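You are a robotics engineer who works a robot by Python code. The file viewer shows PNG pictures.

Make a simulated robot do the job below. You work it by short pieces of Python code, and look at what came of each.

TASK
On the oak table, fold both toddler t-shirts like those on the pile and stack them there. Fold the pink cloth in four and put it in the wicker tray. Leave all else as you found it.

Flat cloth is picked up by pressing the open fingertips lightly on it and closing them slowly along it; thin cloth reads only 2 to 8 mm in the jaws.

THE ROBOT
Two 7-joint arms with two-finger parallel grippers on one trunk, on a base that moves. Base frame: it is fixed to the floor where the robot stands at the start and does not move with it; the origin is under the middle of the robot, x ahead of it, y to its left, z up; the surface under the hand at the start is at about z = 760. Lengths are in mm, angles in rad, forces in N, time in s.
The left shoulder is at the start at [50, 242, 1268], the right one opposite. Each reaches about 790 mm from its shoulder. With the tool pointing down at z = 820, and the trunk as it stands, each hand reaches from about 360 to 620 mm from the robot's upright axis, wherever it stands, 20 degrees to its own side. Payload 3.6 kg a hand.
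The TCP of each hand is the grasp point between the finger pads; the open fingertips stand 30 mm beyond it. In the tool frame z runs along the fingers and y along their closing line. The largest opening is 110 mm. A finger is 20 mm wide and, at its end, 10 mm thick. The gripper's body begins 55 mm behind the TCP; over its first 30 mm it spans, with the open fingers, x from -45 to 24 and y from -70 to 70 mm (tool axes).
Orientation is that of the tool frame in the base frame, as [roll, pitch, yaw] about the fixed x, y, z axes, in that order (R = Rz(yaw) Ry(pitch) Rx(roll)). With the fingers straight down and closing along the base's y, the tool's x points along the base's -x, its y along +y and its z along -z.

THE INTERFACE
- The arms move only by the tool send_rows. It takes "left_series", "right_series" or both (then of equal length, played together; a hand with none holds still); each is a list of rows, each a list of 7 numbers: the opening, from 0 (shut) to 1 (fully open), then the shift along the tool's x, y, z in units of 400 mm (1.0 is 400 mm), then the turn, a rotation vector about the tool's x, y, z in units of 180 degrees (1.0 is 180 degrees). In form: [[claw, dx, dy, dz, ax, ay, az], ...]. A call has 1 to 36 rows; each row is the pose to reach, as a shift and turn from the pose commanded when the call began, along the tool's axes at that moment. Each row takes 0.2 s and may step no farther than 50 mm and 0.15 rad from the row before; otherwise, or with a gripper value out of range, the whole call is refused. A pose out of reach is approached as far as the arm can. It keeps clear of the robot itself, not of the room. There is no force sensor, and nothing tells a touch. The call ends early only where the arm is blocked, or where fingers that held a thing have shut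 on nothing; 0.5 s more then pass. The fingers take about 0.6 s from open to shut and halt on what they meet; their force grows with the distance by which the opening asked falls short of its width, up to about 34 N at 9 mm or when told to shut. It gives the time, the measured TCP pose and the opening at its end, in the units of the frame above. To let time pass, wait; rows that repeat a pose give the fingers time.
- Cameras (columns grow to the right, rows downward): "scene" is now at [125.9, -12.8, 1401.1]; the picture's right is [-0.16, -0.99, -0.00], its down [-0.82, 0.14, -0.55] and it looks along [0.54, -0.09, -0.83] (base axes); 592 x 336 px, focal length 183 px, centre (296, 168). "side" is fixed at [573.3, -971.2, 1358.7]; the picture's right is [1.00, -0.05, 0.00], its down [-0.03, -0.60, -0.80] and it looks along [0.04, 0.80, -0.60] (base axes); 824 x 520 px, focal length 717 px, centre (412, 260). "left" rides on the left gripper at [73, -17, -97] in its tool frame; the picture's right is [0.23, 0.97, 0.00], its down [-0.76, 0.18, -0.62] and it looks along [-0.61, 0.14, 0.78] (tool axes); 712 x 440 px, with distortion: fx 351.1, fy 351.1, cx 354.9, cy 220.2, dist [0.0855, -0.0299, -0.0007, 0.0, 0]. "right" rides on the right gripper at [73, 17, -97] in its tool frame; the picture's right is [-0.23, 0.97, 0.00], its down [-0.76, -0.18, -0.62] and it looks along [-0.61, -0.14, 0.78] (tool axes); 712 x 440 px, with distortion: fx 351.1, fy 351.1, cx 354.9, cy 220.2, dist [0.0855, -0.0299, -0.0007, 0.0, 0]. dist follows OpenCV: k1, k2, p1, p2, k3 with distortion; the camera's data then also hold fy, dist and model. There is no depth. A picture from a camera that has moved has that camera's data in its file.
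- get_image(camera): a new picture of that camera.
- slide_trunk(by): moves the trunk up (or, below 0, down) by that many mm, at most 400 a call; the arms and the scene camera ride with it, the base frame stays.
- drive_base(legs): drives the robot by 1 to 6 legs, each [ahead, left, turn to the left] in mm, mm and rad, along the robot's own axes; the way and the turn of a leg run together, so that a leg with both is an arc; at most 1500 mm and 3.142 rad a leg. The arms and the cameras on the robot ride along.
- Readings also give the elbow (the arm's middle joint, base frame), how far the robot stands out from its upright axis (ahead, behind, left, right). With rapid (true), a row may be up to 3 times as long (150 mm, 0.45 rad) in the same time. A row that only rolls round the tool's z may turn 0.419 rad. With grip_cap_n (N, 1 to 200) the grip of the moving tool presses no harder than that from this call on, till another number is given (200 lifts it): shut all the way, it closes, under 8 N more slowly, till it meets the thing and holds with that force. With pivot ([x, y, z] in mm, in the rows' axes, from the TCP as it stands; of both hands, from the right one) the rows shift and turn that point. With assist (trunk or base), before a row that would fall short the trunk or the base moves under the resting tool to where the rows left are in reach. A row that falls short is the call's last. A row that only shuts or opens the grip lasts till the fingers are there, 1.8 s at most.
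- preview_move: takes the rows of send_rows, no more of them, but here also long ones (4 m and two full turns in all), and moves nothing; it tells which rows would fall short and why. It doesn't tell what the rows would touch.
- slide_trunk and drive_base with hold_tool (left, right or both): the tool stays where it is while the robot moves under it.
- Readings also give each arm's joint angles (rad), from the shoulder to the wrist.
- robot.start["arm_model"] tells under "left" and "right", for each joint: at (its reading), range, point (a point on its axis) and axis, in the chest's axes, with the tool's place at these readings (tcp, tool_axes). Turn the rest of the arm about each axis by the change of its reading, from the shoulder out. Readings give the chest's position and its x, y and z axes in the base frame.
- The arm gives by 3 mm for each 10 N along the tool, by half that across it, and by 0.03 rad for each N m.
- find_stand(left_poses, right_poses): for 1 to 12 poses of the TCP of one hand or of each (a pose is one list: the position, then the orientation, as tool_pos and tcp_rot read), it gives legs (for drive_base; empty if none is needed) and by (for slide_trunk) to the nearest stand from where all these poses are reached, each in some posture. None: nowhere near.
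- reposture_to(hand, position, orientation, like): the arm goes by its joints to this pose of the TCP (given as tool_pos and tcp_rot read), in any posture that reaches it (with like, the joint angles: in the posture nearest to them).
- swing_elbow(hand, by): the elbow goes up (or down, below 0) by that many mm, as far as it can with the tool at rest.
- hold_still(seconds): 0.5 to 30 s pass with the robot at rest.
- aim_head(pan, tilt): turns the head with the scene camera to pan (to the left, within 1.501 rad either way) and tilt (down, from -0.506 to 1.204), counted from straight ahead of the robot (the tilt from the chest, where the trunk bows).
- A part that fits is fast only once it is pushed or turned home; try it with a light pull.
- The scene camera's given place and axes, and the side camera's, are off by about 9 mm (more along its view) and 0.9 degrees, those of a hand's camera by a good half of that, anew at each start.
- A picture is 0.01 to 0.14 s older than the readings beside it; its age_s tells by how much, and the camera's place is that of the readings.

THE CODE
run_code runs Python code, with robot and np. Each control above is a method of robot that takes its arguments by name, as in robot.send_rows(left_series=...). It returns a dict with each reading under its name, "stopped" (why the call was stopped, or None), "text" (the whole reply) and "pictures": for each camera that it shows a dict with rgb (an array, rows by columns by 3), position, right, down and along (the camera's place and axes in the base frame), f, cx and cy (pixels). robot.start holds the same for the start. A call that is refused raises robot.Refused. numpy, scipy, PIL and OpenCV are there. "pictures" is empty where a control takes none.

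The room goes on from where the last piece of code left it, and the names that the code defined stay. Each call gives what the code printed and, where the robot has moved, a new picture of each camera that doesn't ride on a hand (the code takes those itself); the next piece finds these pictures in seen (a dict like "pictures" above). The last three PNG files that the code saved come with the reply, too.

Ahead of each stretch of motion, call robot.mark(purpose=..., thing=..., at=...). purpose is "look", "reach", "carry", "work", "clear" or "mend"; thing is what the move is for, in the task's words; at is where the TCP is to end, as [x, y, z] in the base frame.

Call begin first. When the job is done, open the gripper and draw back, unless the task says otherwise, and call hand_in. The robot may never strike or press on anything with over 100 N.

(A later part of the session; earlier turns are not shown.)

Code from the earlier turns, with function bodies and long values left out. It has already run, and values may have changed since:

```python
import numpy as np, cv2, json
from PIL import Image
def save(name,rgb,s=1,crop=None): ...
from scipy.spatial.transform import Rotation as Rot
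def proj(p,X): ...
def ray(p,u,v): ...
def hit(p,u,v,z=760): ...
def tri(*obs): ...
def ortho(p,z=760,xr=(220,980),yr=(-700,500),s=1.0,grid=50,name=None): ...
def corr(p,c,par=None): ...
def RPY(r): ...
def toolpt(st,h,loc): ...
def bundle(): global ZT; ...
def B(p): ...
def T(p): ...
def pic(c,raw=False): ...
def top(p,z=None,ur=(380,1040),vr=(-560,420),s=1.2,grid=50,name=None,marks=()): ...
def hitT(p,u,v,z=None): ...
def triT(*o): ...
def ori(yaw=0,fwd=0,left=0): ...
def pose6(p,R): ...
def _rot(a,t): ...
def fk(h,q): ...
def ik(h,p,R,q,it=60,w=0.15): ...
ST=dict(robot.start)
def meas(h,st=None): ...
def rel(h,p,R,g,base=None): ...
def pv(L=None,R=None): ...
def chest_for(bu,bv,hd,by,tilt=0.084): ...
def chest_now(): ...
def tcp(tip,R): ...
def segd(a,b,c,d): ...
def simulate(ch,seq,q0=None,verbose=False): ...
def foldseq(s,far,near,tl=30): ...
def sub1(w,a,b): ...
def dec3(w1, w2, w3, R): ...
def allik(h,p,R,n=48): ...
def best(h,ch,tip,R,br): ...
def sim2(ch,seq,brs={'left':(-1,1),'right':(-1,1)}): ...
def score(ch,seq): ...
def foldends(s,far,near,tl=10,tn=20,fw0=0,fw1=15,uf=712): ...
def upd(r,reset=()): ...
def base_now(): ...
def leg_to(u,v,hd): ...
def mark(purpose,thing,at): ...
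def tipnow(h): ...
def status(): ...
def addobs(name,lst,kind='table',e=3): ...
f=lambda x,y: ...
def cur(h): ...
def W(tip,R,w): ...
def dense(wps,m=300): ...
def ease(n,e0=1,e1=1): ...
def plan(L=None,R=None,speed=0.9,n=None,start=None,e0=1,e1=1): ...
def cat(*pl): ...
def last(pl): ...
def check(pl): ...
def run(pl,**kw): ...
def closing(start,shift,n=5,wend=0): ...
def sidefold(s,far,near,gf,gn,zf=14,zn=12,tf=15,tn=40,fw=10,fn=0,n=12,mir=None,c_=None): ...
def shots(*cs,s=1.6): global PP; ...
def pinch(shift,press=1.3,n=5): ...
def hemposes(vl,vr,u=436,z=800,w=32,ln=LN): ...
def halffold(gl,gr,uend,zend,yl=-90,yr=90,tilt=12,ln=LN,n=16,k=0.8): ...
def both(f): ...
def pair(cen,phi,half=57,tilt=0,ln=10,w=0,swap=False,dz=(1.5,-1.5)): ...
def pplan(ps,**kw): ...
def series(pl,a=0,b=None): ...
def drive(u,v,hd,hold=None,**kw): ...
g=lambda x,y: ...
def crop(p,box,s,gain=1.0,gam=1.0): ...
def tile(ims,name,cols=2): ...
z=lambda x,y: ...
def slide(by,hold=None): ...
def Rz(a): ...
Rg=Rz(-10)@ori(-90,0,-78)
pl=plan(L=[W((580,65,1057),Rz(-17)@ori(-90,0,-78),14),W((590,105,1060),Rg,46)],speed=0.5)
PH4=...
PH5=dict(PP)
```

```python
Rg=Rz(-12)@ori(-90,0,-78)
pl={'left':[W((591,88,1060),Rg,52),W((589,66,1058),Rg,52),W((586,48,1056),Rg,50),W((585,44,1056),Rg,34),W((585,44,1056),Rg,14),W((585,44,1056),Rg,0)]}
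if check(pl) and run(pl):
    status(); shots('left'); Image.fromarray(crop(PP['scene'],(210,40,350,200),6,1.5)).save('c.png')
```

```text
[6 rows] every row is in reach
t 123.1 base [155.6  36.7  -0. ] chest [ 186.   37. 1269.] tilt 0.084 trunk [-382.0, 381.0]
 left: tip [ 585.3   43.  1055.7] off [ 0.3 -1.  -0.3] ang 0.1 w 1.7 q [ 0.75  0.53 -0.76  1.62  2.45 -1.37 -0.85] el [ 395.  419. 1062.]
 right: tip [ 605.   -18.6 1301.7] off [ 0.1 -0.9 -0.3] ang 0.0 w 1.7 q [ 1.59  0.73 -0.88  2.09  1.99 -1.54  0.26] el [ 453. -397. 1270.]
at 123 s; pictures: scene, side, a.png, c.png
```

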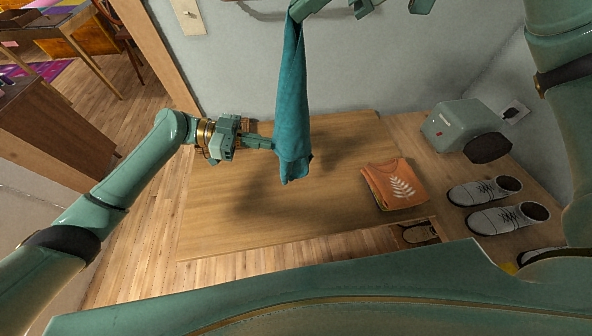

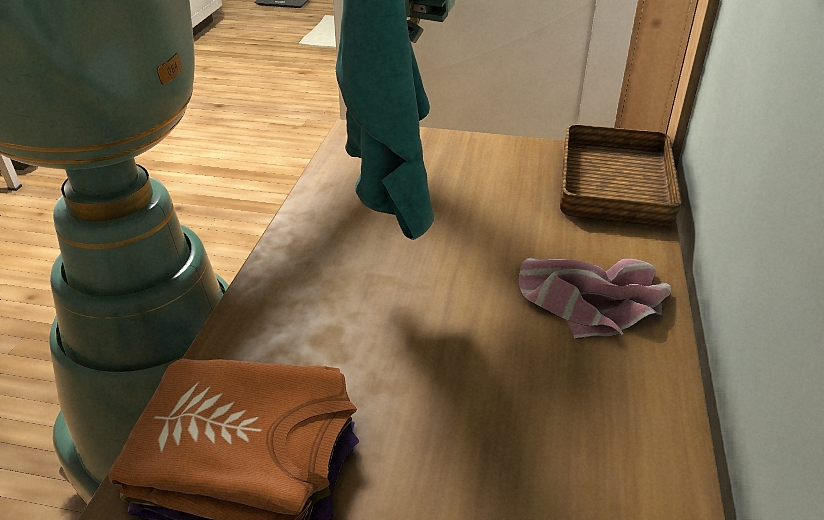

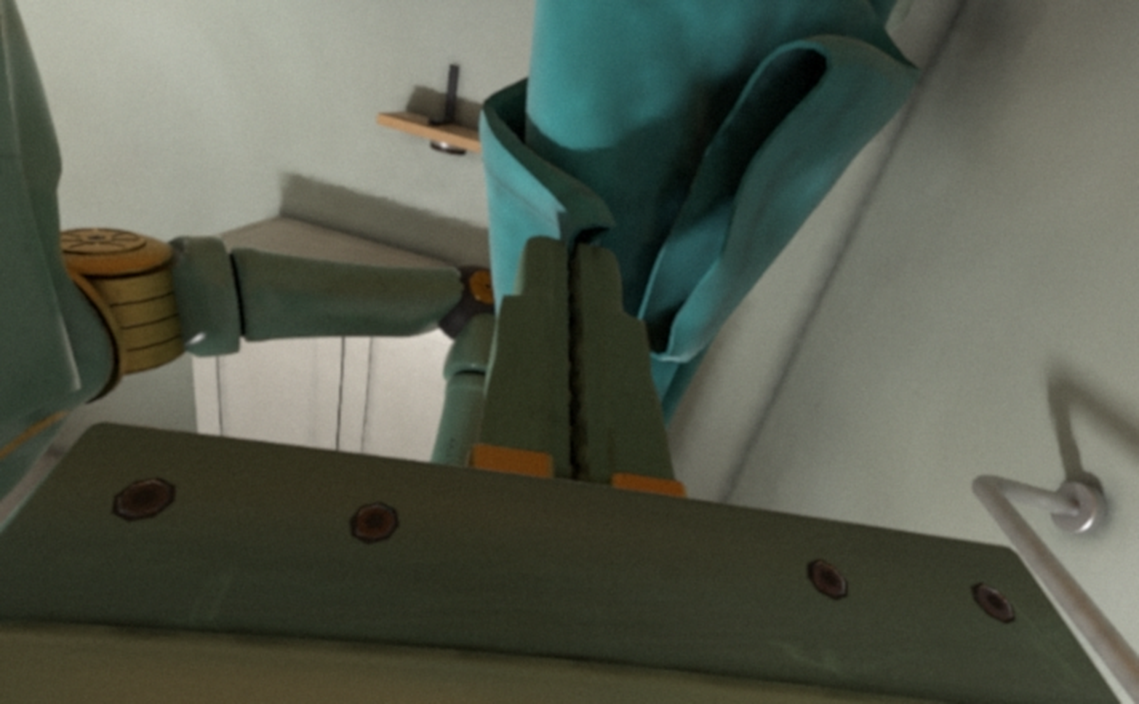

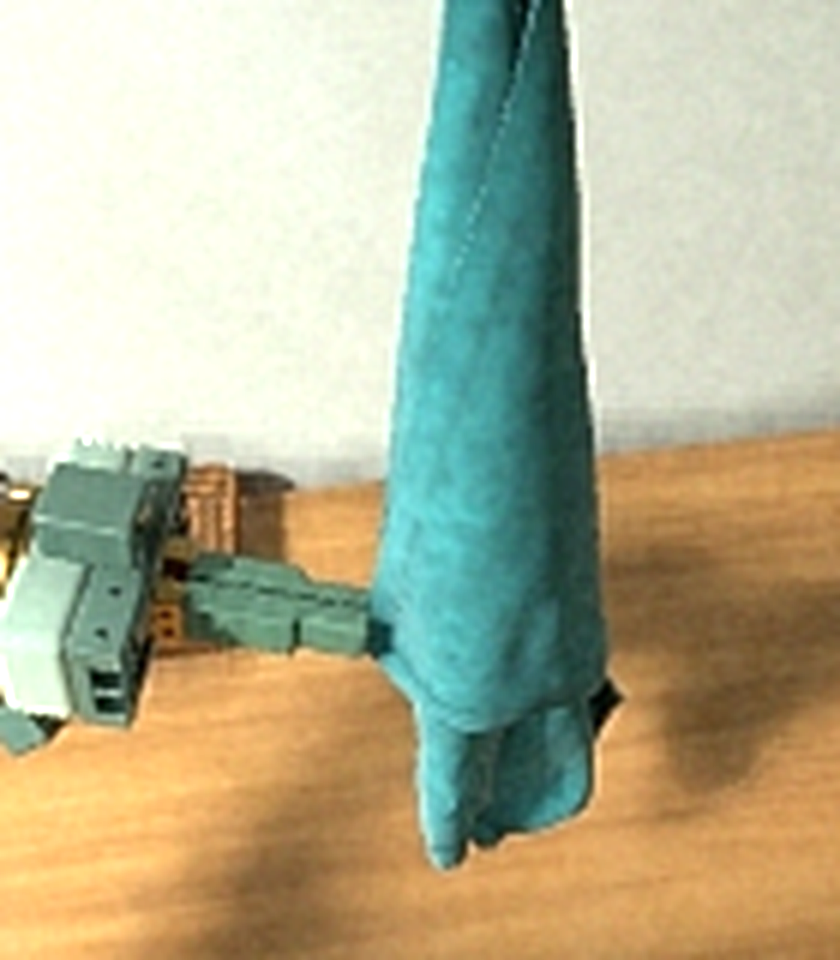

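```python
def hold2(cen,half,roll=0,tilt=25,ln=45,w=0):
    cen=np.array(cen,float); d=np.array([0,np.cos(np.radians(roll)),-np.sin(np.radians(roll))])*half
    return {'left':W(cen+d+[0,0,1],ori(-90,tilt,-ln),w),'right':W(cen-d-[0,0,1],ori(90,tilt,ln),w)}
p1=hold2((596,22,1200),121,50); p1['left']=W(p1['left'][0],Rz(-8)@ori(-90,10,-68),0)
p2=hold2((598,34,1222),120,22); p2['left']=W(p2['left'][0],Rz(-4)@ori(-90,20,-55),0)
pl=pplan([p1,p2,hold2((600,40,1230),121,0)],speed=0.55)
mark('work','teal t-shirt, spread by the hem',(600,160,1250))
if check(pl) and run(pl):
    status(); shots('left','right'); Image.fromarray(crop(PP['scene'],(170,0,410,230),4.5,1.3)).save('c.png')
```

```text
[12 rows] every row is in reach
t 126.4 base [155.6  36.7  -0. ] chest [ 186.   37. 1269.] tilt 0.084 trunk [-382.0, 381.0]
 left: tip [ 600.   159.9 1231.6] off [-0.  -1.2  0.7] ang 0.2 w 1.7 q [ 1.29  0.97 -0.75  2.19  2.03 -1.44  0.  ] el [ 393.  525. 1220.]
 right: tip [ 599.9  -81.2 1228.7] off [-0.1 -0.3 -0.4] ang 0.1 w 1.7 q [ 1.31  0.97 -0.78  2.19  2.01 -1.41  0.  ] el [ 393. -451. 1221.]
at 127 s; pictures: scene, side, a.png, b.png, c.png
```

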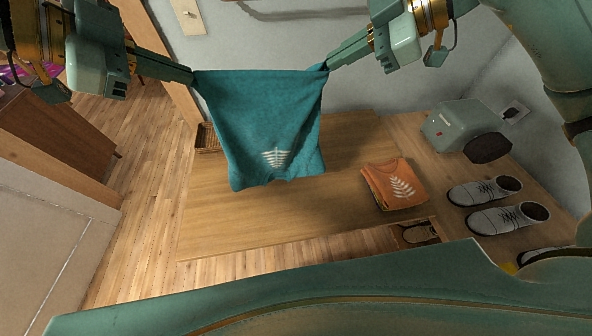

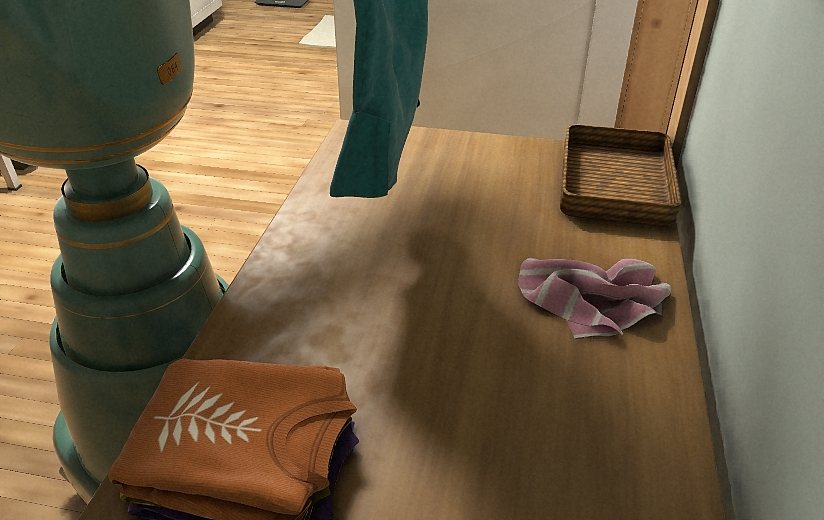

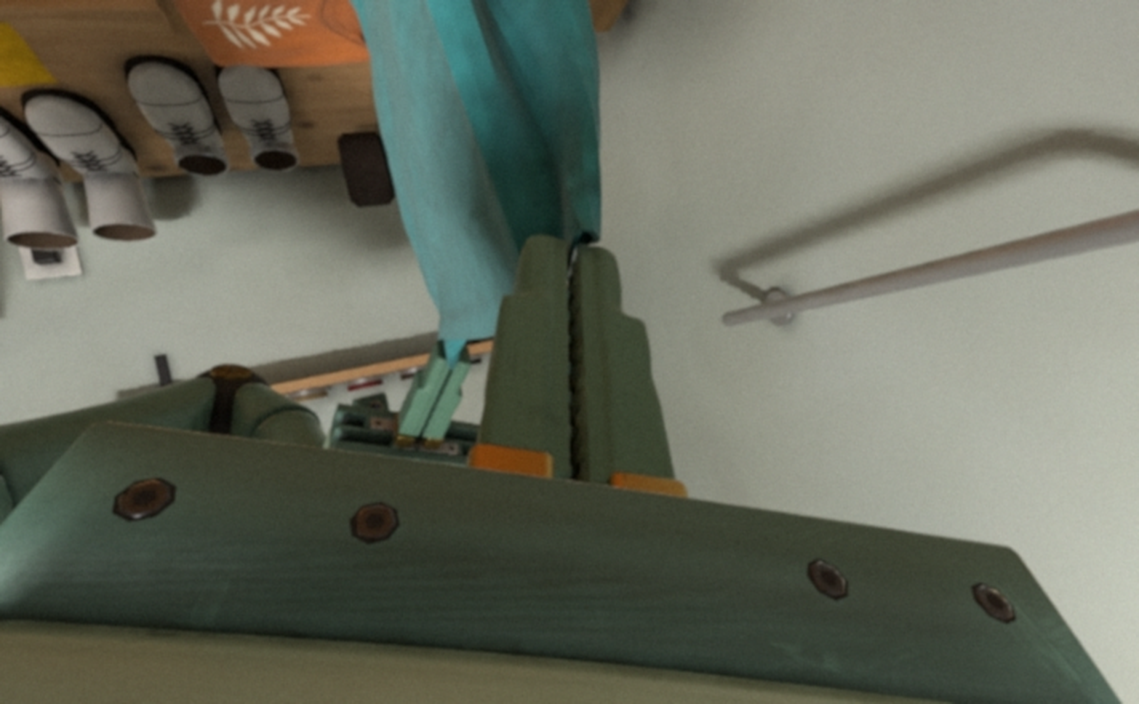

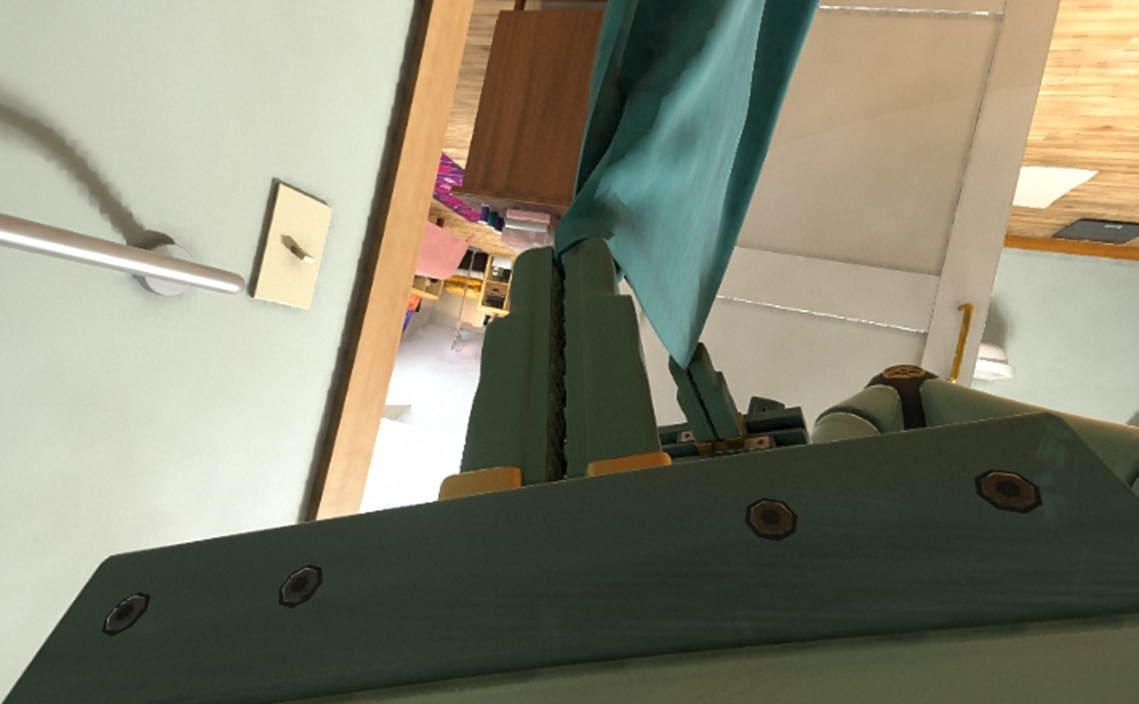

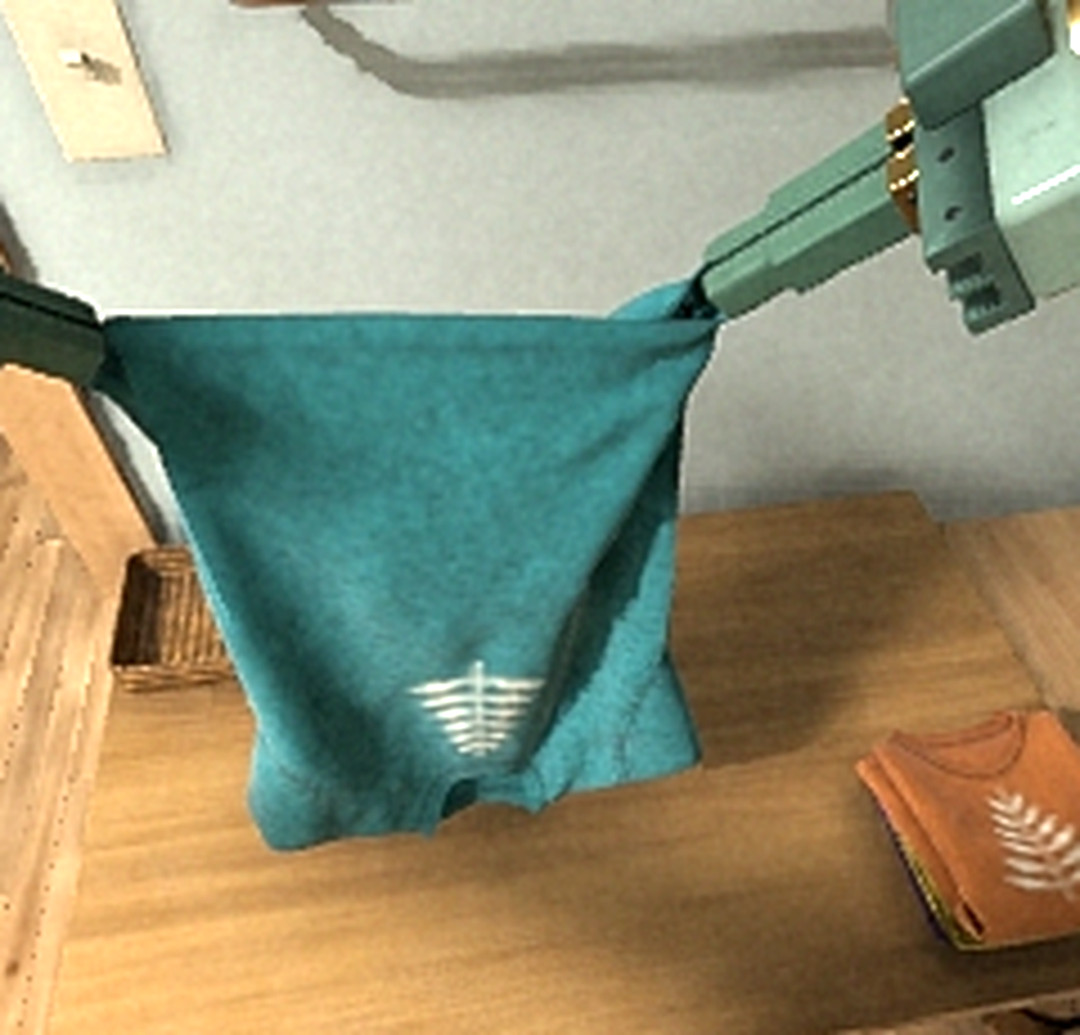

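```python
shots(); PH6=dict(PP)
Image.fromarray(crop(PP['scene'],(200,110,350,210),8,1.4)).save('a.png');Image.fromarray(crop(PP['side'],(300,0,460,220),5,2.2)).save('b.png')
```

```text
at 130 s; pictures: a.png, b.png
```

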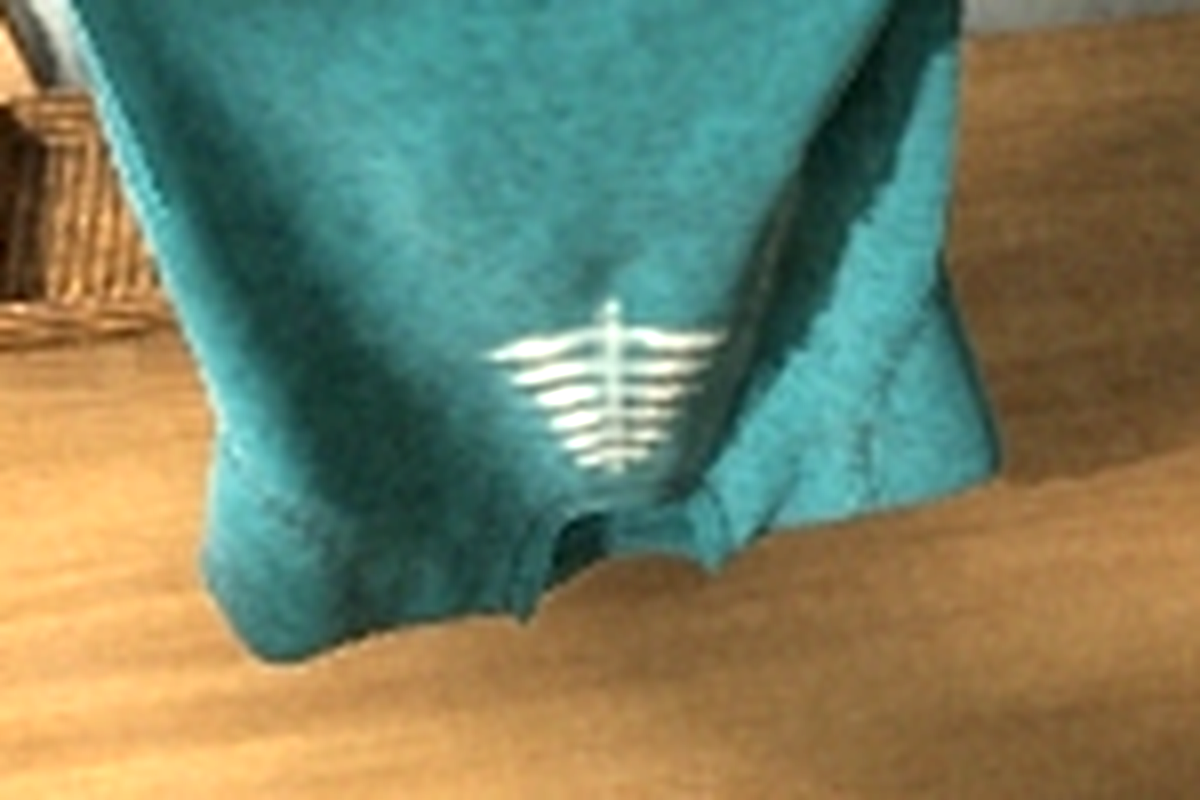

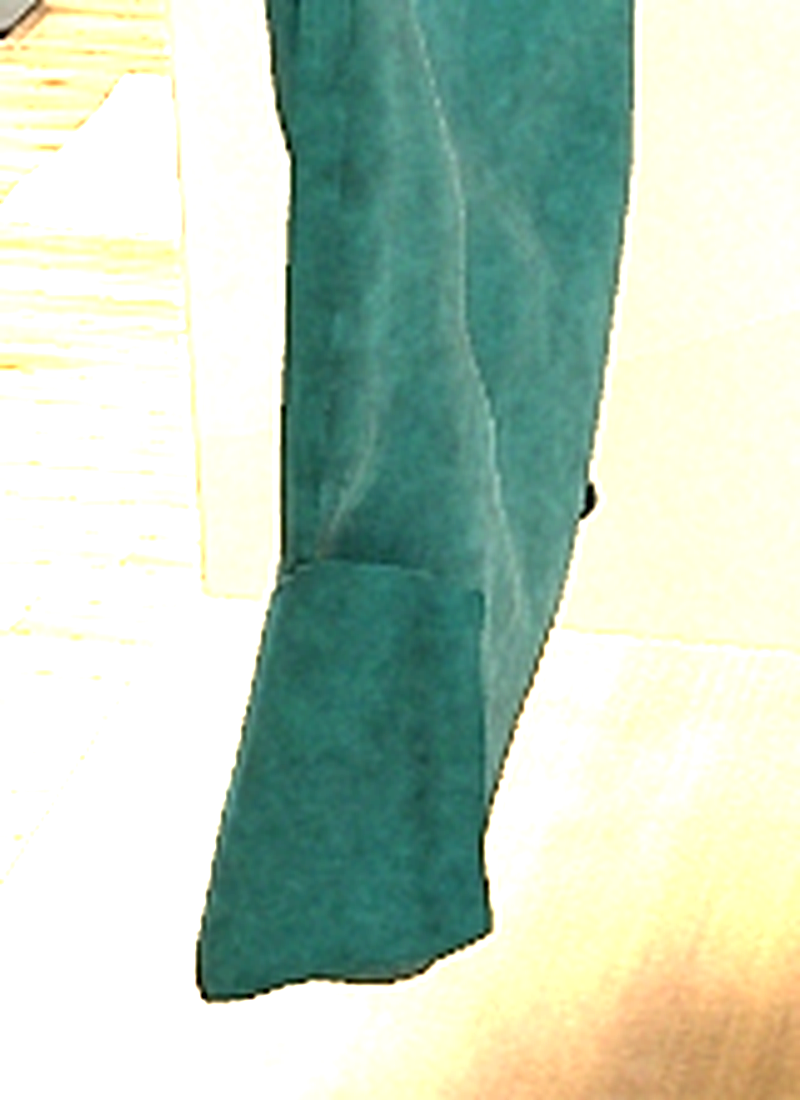

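```python
S_=PP['scene'];D_=PP['side']
print('R bend',triT((S_,200+997/8,110+470/8),(D_,300+203/5,998/5)))
def onU(p,u,v,U):
    o=T(p['position']);d=T(ray(p,u,v)); return (o+d*(U-o[0])/d[0]).round()
for U in (580,600,620): print(U,onU(S_,200+525/8,110+620/8,U),onU(S_,200+716/8,110+570/8,U),onU(S_,200+280/8,110+660/8,U),onU(S_,200+612/8,110+300/8,U),onU(S_,200+615/8,110+470/8,U))
```

```text
R bend (array([ 579.3, -114.9,  912.9]), array([0.7, 0.7]))
580 [580.  83. 847.] [580.   0. 866.] [580. 187. 844.] [ 580.   27. 1047.] [580.  35. 951.]
600 [600.  87. 810.] [600.  -1. 830.] [600. 197. 807.] [ 600.   27. 1023.] [600.  35. 921.]
620 [620.  91. 773.] [620.  -3. 794.] [620. 208. 770.] [ 620.   27. 1000.] [620.  36. 891.]
at 130 s; pictures: none, as the robot has not moved
```

```python
def chest_for(bu,bv,hd,by):
    tilt=0.084-0.00087*min(by,0)
    R_=Rz(hd)
    return np.array([bu,bv,1269.3+by])+R_@np.array([31-0.31*min(by,0),0,0]), R_@Rot.from_euler('y',tilt).as_matrix()
def marg(ch,h,tip,R):
    cp,cR=ch; o,d=allik(h,cR.T@(tcp(tip,R)-cp),cR.T@R,n=24)
    m=max([x[0] for x in o if x[1][5]<0],default=-0.2)
    return round(float(min(m/0.3,(595-d)/30,(d-255)/30)),1)
def side2(v,z,tilt,uc=600,half=121,lL=10,lR=8):
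    return {'left':W((uc-half,v,z+1.5),ori(0,lL,tilt),0),'right':W((uc+half,v,z-1.5),ori(180,lR,tilt),0)}
for hd in (0,15,30):
  for bu in (130,160):
    ch=chest_for(bu,0,hd,-100); print('hd',hd,'bu',bu)
    for z,tilt in ((1130,40),(1000,25),(880,15),(775,15)):
        print('  z',z,[ (v,marg(ch,'left',*side2(v,z,tilt)['left'][:2]),marg(ch,'right',*side2(v,z,tilt)['right'][:2])) for v in (300,220,140,60,-20,-100,-160)])
```

```text
hd 0 bu 130
  z 1130 [(300, 0.2, -1.5), (220, 0.2, 0.1), (140, -0.7, 1.4), (60, -0.7, 2.0), (-20, -0.7, 2.3), (-100, -0.7, 2.0), (-160, -0.7, 1.7)]
  z 1000 [(300, -0.7, -2.1), (220, 0.1, -0.7), (140, 1.5, 1.0), (60, 1.2, 1.9), (-20, 0.7, 2.7), (-100, 0.0, 2.9), (-160, -0.7, 2.6)]
  z 880 [(300, -0.7, -3.0), (220, -0.0, -1.2), (140, 1.1, 0.4), (60, 1.5, 1.5), (-20, 1.0, 2.3), (-100, 0.4, 3.0), (-160, -0.7, 3.4)]
  z 775 [(300, 1.2, -3.7), (220, 1.6, -2.0), (140, 1.7, -0.7), (60, 1.5, 0.9), (-20, 1.2, 1.9), (-100, 0.5, 2.5), (-160, -0.7, 2.7)]
hd 0 bu 160
  z 1130 [(300, -0.0, -0.7), (220, -0.7, 0.7), (140, -0.7, 1.7), (60, -0.7, 2.2), (-20, -0.7, 2.3), (-100, -0.7, 1.9), (-160, -0.7, 1.6)]
  z 1000 [(300, -1.6, -1.4), (220, -0.7, 0.2), (140, 0.9, 1.3), (60, 1.1, 2.1), (-20, 0.6, 2.8), (-100, -0.7, 2.8), (-160, -0.7, 2.5)]
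  z 880 [(300, -1.4, -2.4), (220, -0.9, -0.7), (140, 0.4, 0.8), (60, 1.3, 1.7), (-20, 0.9, 2.5), (-100, 0.3, 3.2), (-160, -0.7, 3.5)]
  z 775 [(300, 0.5, -3.0), (220, 0.8, -1.2), (140, 1.3, 0.4), (60, 1.1, 1.5), (-20, 1.0, 2.3), (-100, 0.4, 3.0), (-160, -0.7, 3.4)]
hd 15 bu 130
  z 1130 [(300, 0.7, 0.6), (220, 0.5, 2.1), (140, -0.7, 2.8), (60, -0.7, 2.7), (-20, -0.7, 2.2), (-100, -0.7, 1.7), (-160, -1.6, 1.3)]
  z 1000 [(300, 1.5, 0.0), (220, 1.9, 1.7), (140, 1.5, 2.6), (60, 0.8, 3.2), (-20, -0.7, 3.0), (-100, -0.7, 2.6), (-160, -0.7, 2.4)]
  z 880 [(300, 1.7, -1.0), (220, 2.1, 0.9), (140, 2.0, 2.2), (60, 1.2, 3.0), (-20, 0.4, 3.7), (-100, -0.7, 3.6), (-160, -0.7, 3.5)]
  z 775 [(300, 2.8, -1.7), (220, 2.6, 0.1), (140, 2.1, 1.7), (60, 1.3, 2.8), (-20, 0.5, 3.5), (-100, -0.7, 4.0), (-160, -0.7, 3.5)]
hd 15 bu 160
  z 1130 [(300, 0.5, 1.3), (220, 0.3, 2.3), (140, -0.7, 2.8), (60, -0.7, 2.6), (-20, -0.7, 2.1), (-100, -0.7, 1.6), (-160, -1.2, 1.2)]
  z 1000 [(300, 0.6, 0.7), (220, 1.4, 1.8), (140, 1.4, 2.7), (60, 0.8, 3.2), (-20, -0.7, 2.9), (-100, -0.7, 2.6), (-160, -0.7, 2.4)]
  z 880 [(300, 0.7, -0.7), (220, 1.2, 1.4), (140, 1.8, 2.3), (60, 1.1, 3.1), (-20, 0.3, 3.8), (-100, -0.7, 3.7), (-160, -0.7, 3.5)]
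  z 775 [(300, 2.2, -1.1), (220, 2.5, 0.8), (140, 2.0, 2.1), (60, 1.3, 2.9), (-20, 0.5, 3.6), (-100, -0.7, 4.3), (-160, -0.7, 3.7)]
hd 30 bu 130
  z 1130 [(300, 1.2, 2.8), (220, 0.8, 3.2), (140, 0.2, 2.8), (60, -0.7, 2.3), (-20, -0.7, 1.8), (-100, -1.0, 1.3), (-160, -2.6, 0.9)]
  z 1000 [(300, 2.3, 2.2), (220, 1.6, 3.2), (140, 0.8, 3.3), (60, -0.7, 3.1), (-20, -0.7, 2.8), (-100, -0.7, 2.4), (-160, -0.8, 2.1)]
  z 880 [(300, 2.7, 1.2), (220, 2.0, 2.8), (140, 1.2, 3.6), (60, 0.4, 3.9), (-20, -0.7, 3.8), (-100, -0.7, 3.6), (-160, -0.7, 3.4)]
  z 775 [(300, 2.7, 0.4), (220, 2.0, 2.2), (140, 1.2, 3.4), (60, 0.5, 4.2), (-20, -0.7, 4.6), (-100, -0.7, 4.1), (-160, -0.7, 3.5)]
hd 30 bu 160
  z 1130 [(300, 1.1, 2.8), (220, 0.7, 3.2), (140, 0.2, 2.8), (60, -0.7, 2.3), (-20, -0.7, 1.8), (-100, -0.7, 1.2), (-160, -2.1, 0.8)]
  z 1000 [(300, 2.2, 2.4), (220, 1.6, 3.3), (140, 0.8, 3.3), (60, -0.7, 3.1), (-20, -0.7, 2.8), (-100, -0.7, 2.4), (-160, -0.7, 2.1)]
  z 880 [(300, 2.8, 1.9), (220, 2.0, 2.9), (140, 1.2, 3.6), (60, 0.4, 4.0), (-20, -0.7, 3.5), (-100, -0.7, 3.1), (-160, -0.7, 3.2)]
  z 775 [(300, 2.6, 1.0), (220, 2.1, 2.7), (140, 1.4, 3.4), (60, 0.6, 4.2), (-20, -0.7, 4.7), (-100, -0.7, 4.3), (-160, -0.7, 3.7)]
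at 130 s; pictures: none, as the robot has not moved
```

```python
def remap(w,fut,dz=0):
    """pose w as seen from future base fut=(u,v,hd) -> same pose relative to the base as it stands"""
    u0,v0,h0=base_now(); M=Rz(h0-fut[2]); t,R,g=w
    return (M@(t-[fut[0],fut[1],0])+[u0,v0,dz],M@R,g)
def unmap(w,fut):
    u0,v0,h0=base_now(); M=Rz(fut[2]-h0); t,R,g=w
    return (M@(t-[u0,v0,0])+[fut[0],fut[1],0],M@R,g)
def turn2(cen,phi,half,tilt,lL,lR):
    Z_=Rz(phi);cen=np.array(cen,float)
    return {'left':W(cen+Z_@[0,half,1],Z_@ori(-90,tilt,-lL),0),'right':W(cen+Z_@[0,-half,-1],Z_@ori(90,tilt,lR),0)}
FUT=(135,70,15)
UC=620
wp=[turn2((610,260,1230),50,121,35,25,20),turn2((UC,335,1230),90,121,42,10,-8)]
wl=[turn2((UC,350,1130),90,121,40,10,-8),turn2((UC,300,1070),90,121,35,10,-8),turn2((UC,210,960),90,121,25,10,-8),turn2((UC,120,850),90,121,15,10,-8),turn2((UC,60,785),90,121,15,10,-8)]
pl=pplan([{h:remap(p[h],FUT) for h in p} for p in wp],speed=0.9)
check(pl)
pl2=pplan([{h:remap(p[h],FUT,70) for h in p} for p in wl],speed=0.9,start=last(pl))
check(cat(pl,pl2))
```

```text
[14 rows] every row is in reach
[26 rows] every row is in reach
at 131 s; pictures: scene, side
```

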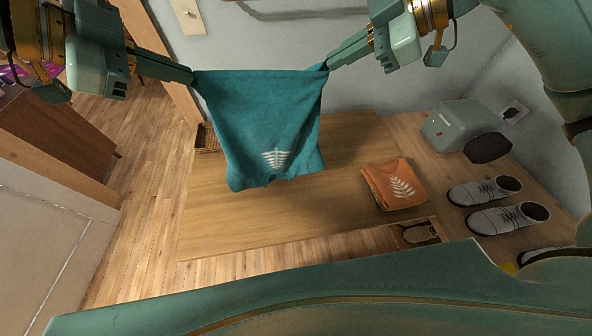

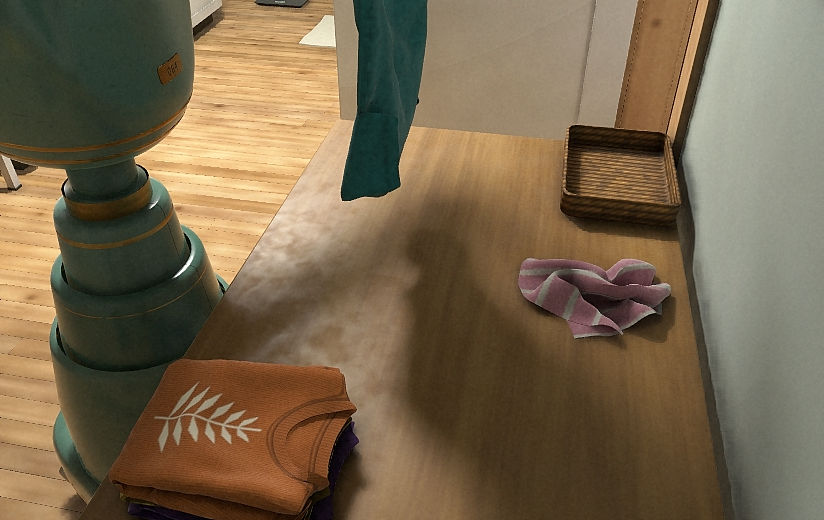

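```python
mark('carry','teal t-shirt, lay flat',(500,-130,805))
drive(*FUT); status()
pl=pplan(wp,speed=0.85)
if check(pl) and run(pl):
    slide(-80); status(); shots('scene'); save('b.png',PP['side']['rgb'],2.5,(250,0,700,300))
```

```text
t 133.0 base [133.7  67.6  15.4] chest [ 165.   76. 1269.] tilt 0.084 trunk [-383.0, 380.0]
 left: tip [ 530.9  306.6 1231. ] off [0. 0. 0.] ang 0.0 w 1.7 q [ 1.29  0.97 -0.75  2.19  2.03 -1.44  0.  ] el [ 233.  603. 1220.]
 right: tip [ 595.5   73.6 1228.6] off [0. 0. 0.] ang 0.0 w 1.7 q [ 1.31  0.97 -0.78  2.19  2.01 -1.41  0.  ] el [ 496. -337. 1221.]
[15 rows] every row is in reach
t 138.3 base [133.7  67.7  15.4] chest [ 185.   83. 1189.] tilt 0.145 trunk [-303.0, 460.0]
 left: tip [ 497.8  335.7 1152.2] off [0. 0. 0.] ang 0.0 w 1.7 q [ 2.87  0.05 -2.3   2.01  2.6  -1.7   1.56] el [ 280.  355. 1465.]
 right: tip [ 740.3  335.5 1151.1] off [0. 0. 0.] ang 0.0 w 1.7 q [ 1.59 -0.14 -0.6   0.87  1.55 -1.77 -1.58] el [ 549.   -4. 1172.]
at 139 s; pictures: scene, side, a.png, b.png
```

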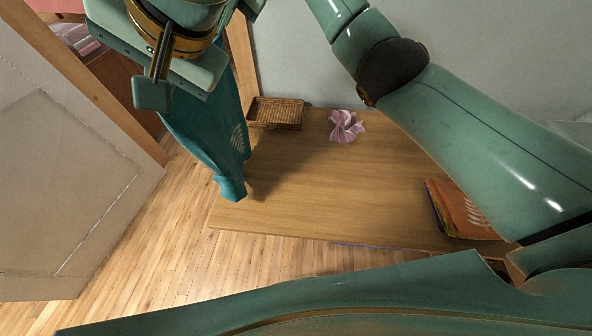

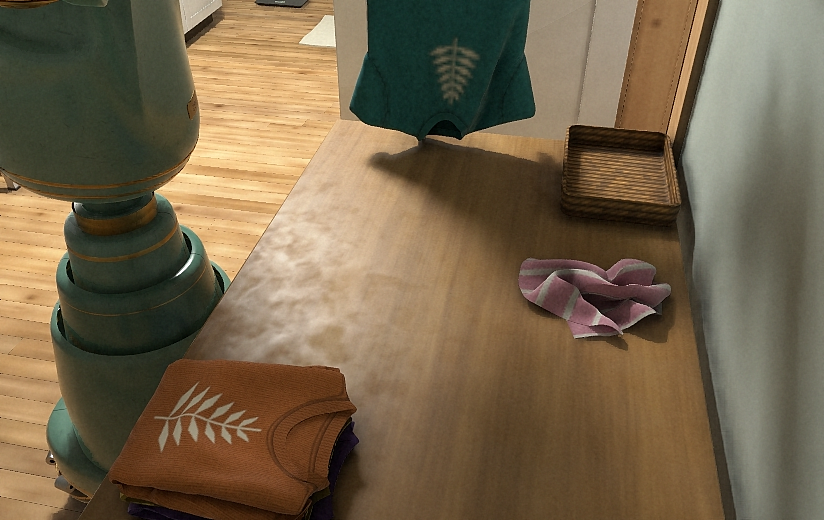

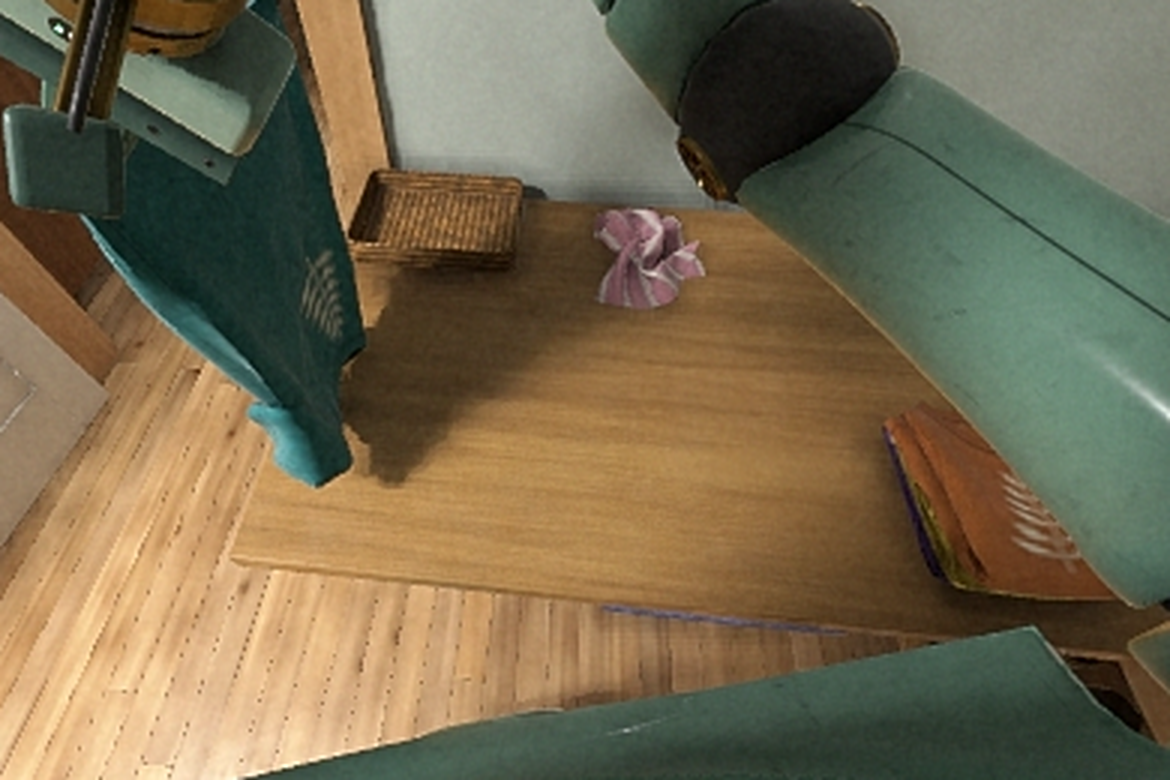

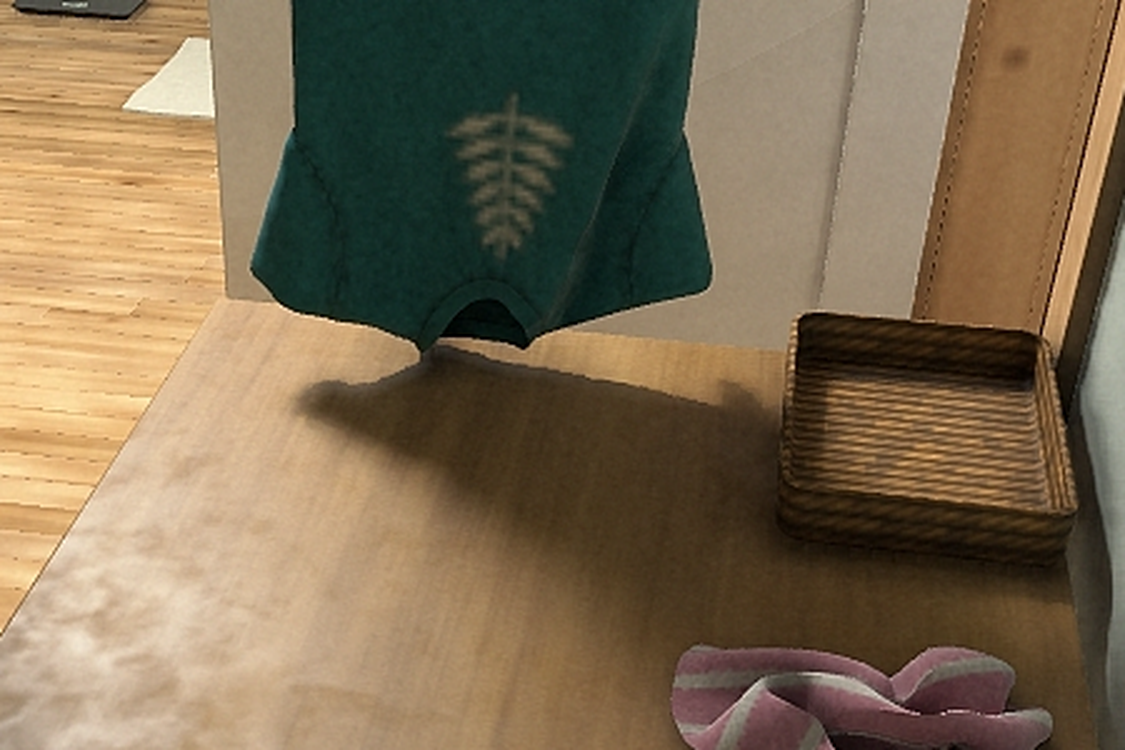

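```python
wl=[turn2((UC,300,1128),90,121,40,10,-8),turn2((UC,220,1050),90,121,32,10,-8),turn2((UC,130,955),90,121,22,10,-8),turn2((UC,52,872),90,121,15,10,-8)]
pl=pplan(wl,speed=0.7)
if check(pl) and run(pl):
    status(); shots('scene'); save('b.png',PP['side']['rgb'],2.5,(250,0,700,300))
```

```text
[13 rows] every row is in reach
t 142.6 base [133.7  67.7  15.4] chest [ 186.   83. 1190.] tilt 0.145 trunk [-303.0, 460.0]
 left: tip [502.1  51.1 871.2] off [ 3.  -1.  -1.8] ang 0.2 w 1.7 q [ 1.73 -0.36 -1.92  1.54  2.   -1.8   2.22] el [ 448.  265. 1180.]
 right: tip [741.7  51.4 868.4] off [ 0.6 -0.7 -2.6] ang 0.4 w 1.7 q [ 0.94  0.46 -0.66  1.52  1.53 -1.98 -1.6 ] el [ 515. -204. 1002.]
at 143 s; pictures: scene, side, a.png, b.png
```

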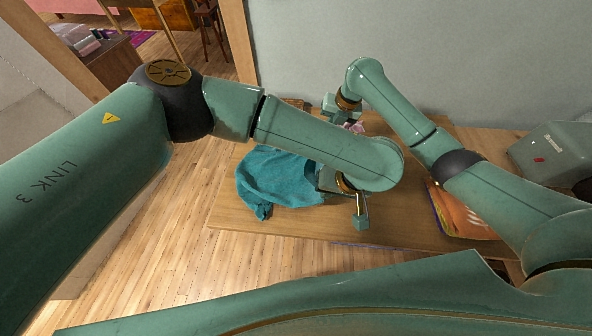

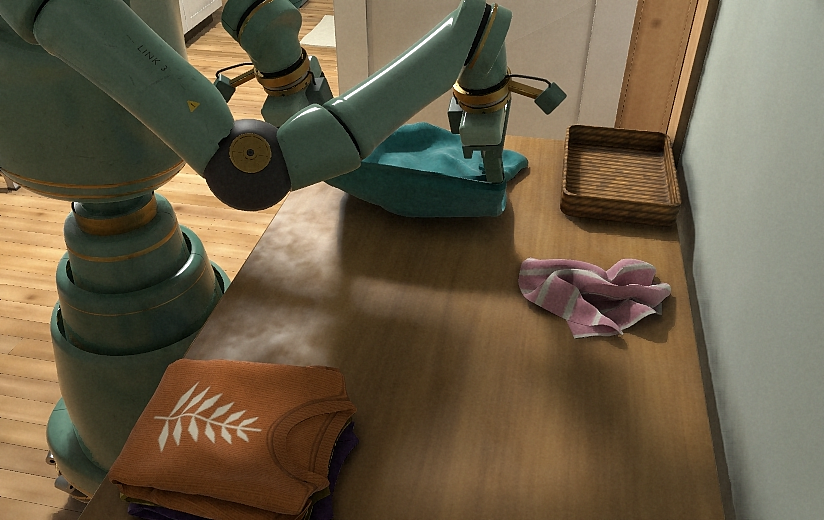

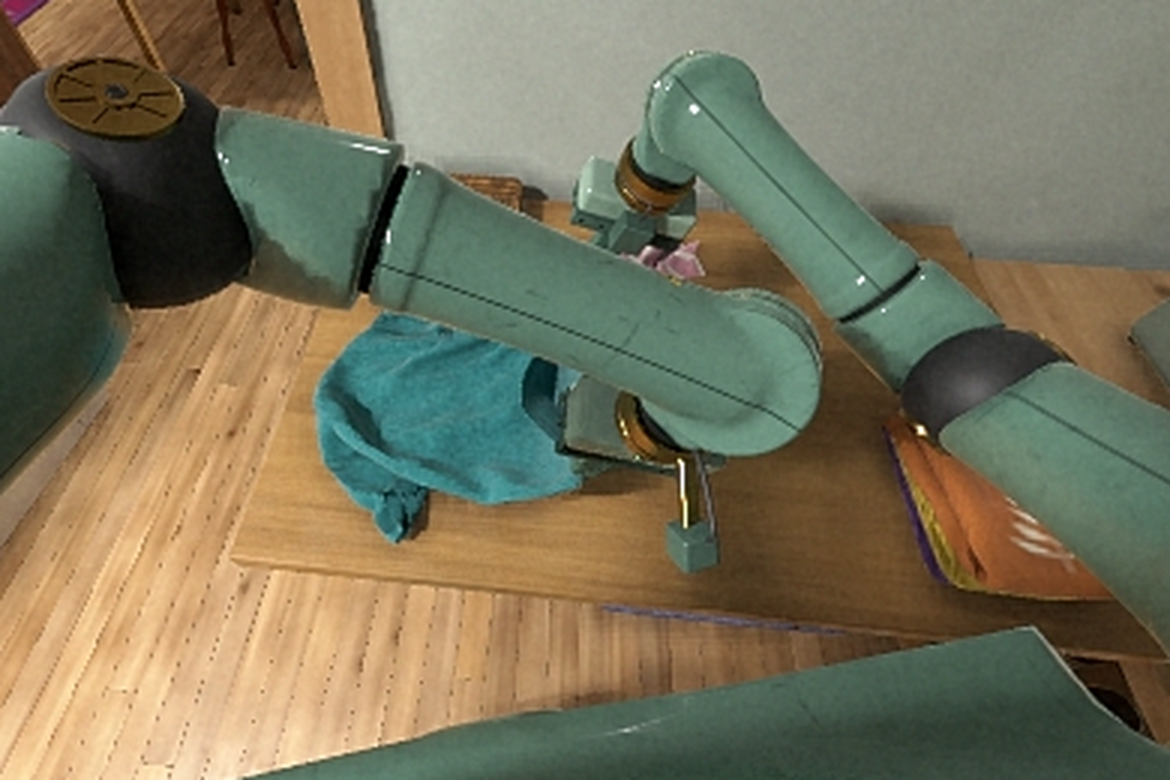

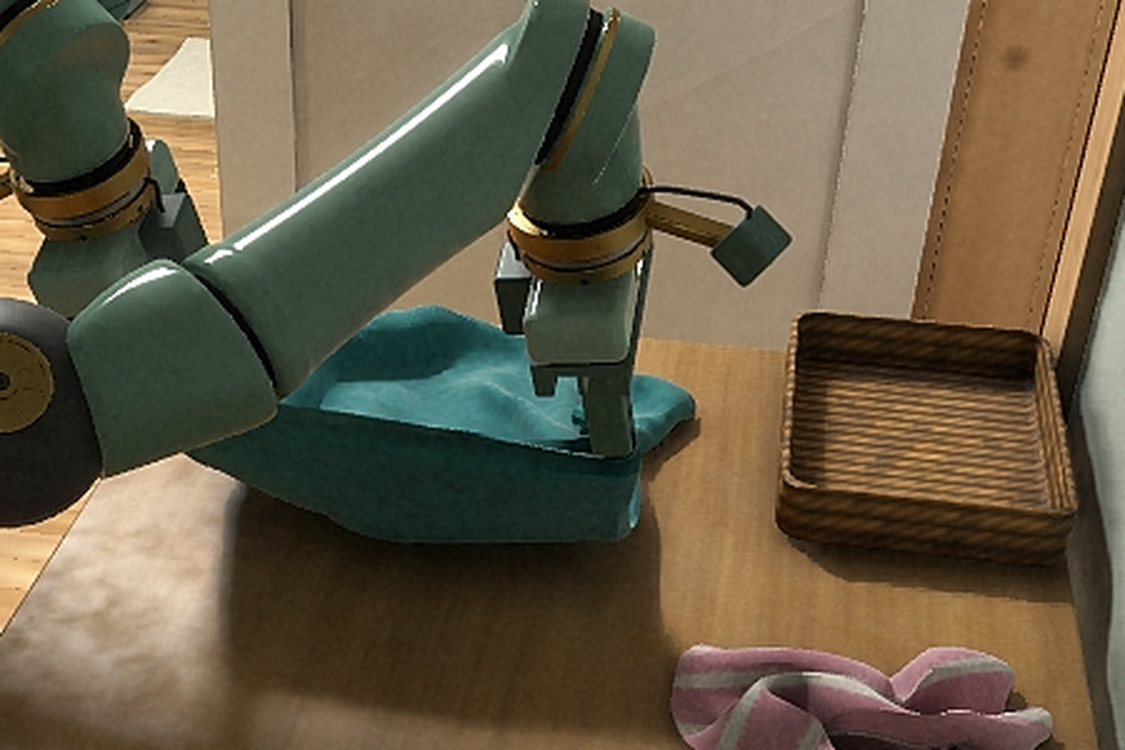

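```python
PA=dict(PP)
ok=drive(160,-50,0,hold='both'); status()
wl=[turn2((UC,-30,835),90,121,15,10,-8),turn2((UC,-110,795),90,121,12,10,-8),turn2((UC,-160,780),90,121,10,10,-8)]
pl=pplan(wl,speed=0.6)
if ok and check(pl) and run(pl):
    status(); shots('scene'); save('b.png',PP['side']['rgb'],2.5,(250,80,700,400)); save('c.png',PP['left']['rgb'],1.6)
```

```text
t 146.1 base [163.1 -45.1   0.3] chest [ 214.  -49. 1190.] tilt 0.145 trunk [-304.0, 460.0]
 left: tip [501.3  52.7 871.7] off [0. 0. 0.] ang 0.0 w 1.7 q [ 1.85  0.22 -2.09  2.21  1.85 -1.7   2.53] el [ 540.  239. 1216.]
 right: tip [740.8  54.2 869.2] off [0. 0. 0.] ang 0.0 w 1.7 q [ 1.19 -0.2  -0.9   0.9   1.29 -1.75 -1.76] el [ 503. -204. 1052.]
[9 rows] every row is in reach
t 148.6 base [163.1 -45.1   0.3] chest [ 214.  -49. 1190.] tilt 0.146 trunk [-304.0, 460.0]
 left: tip [ 498.7 -160.2  781.6] off [-0.3 -0.3  0.6] ang 0.1 w 1.7 q [ 1.43 -0.33 -1.97  1.43  1.75 -1.76  2.41] el [ 505.   69. 1095.]
 right: tip [ 741.4 -159.7  778.7] off [ 0.3  0.3 -0.4] ang 0.1 w 1.7 q [ 0.94  0.28 -0.84  1.25  1.32 -1.75 -1.96] el [ 467. -355.  987.]
at 149 s; pictures: scene, side, a.png, b.png, c.png
```

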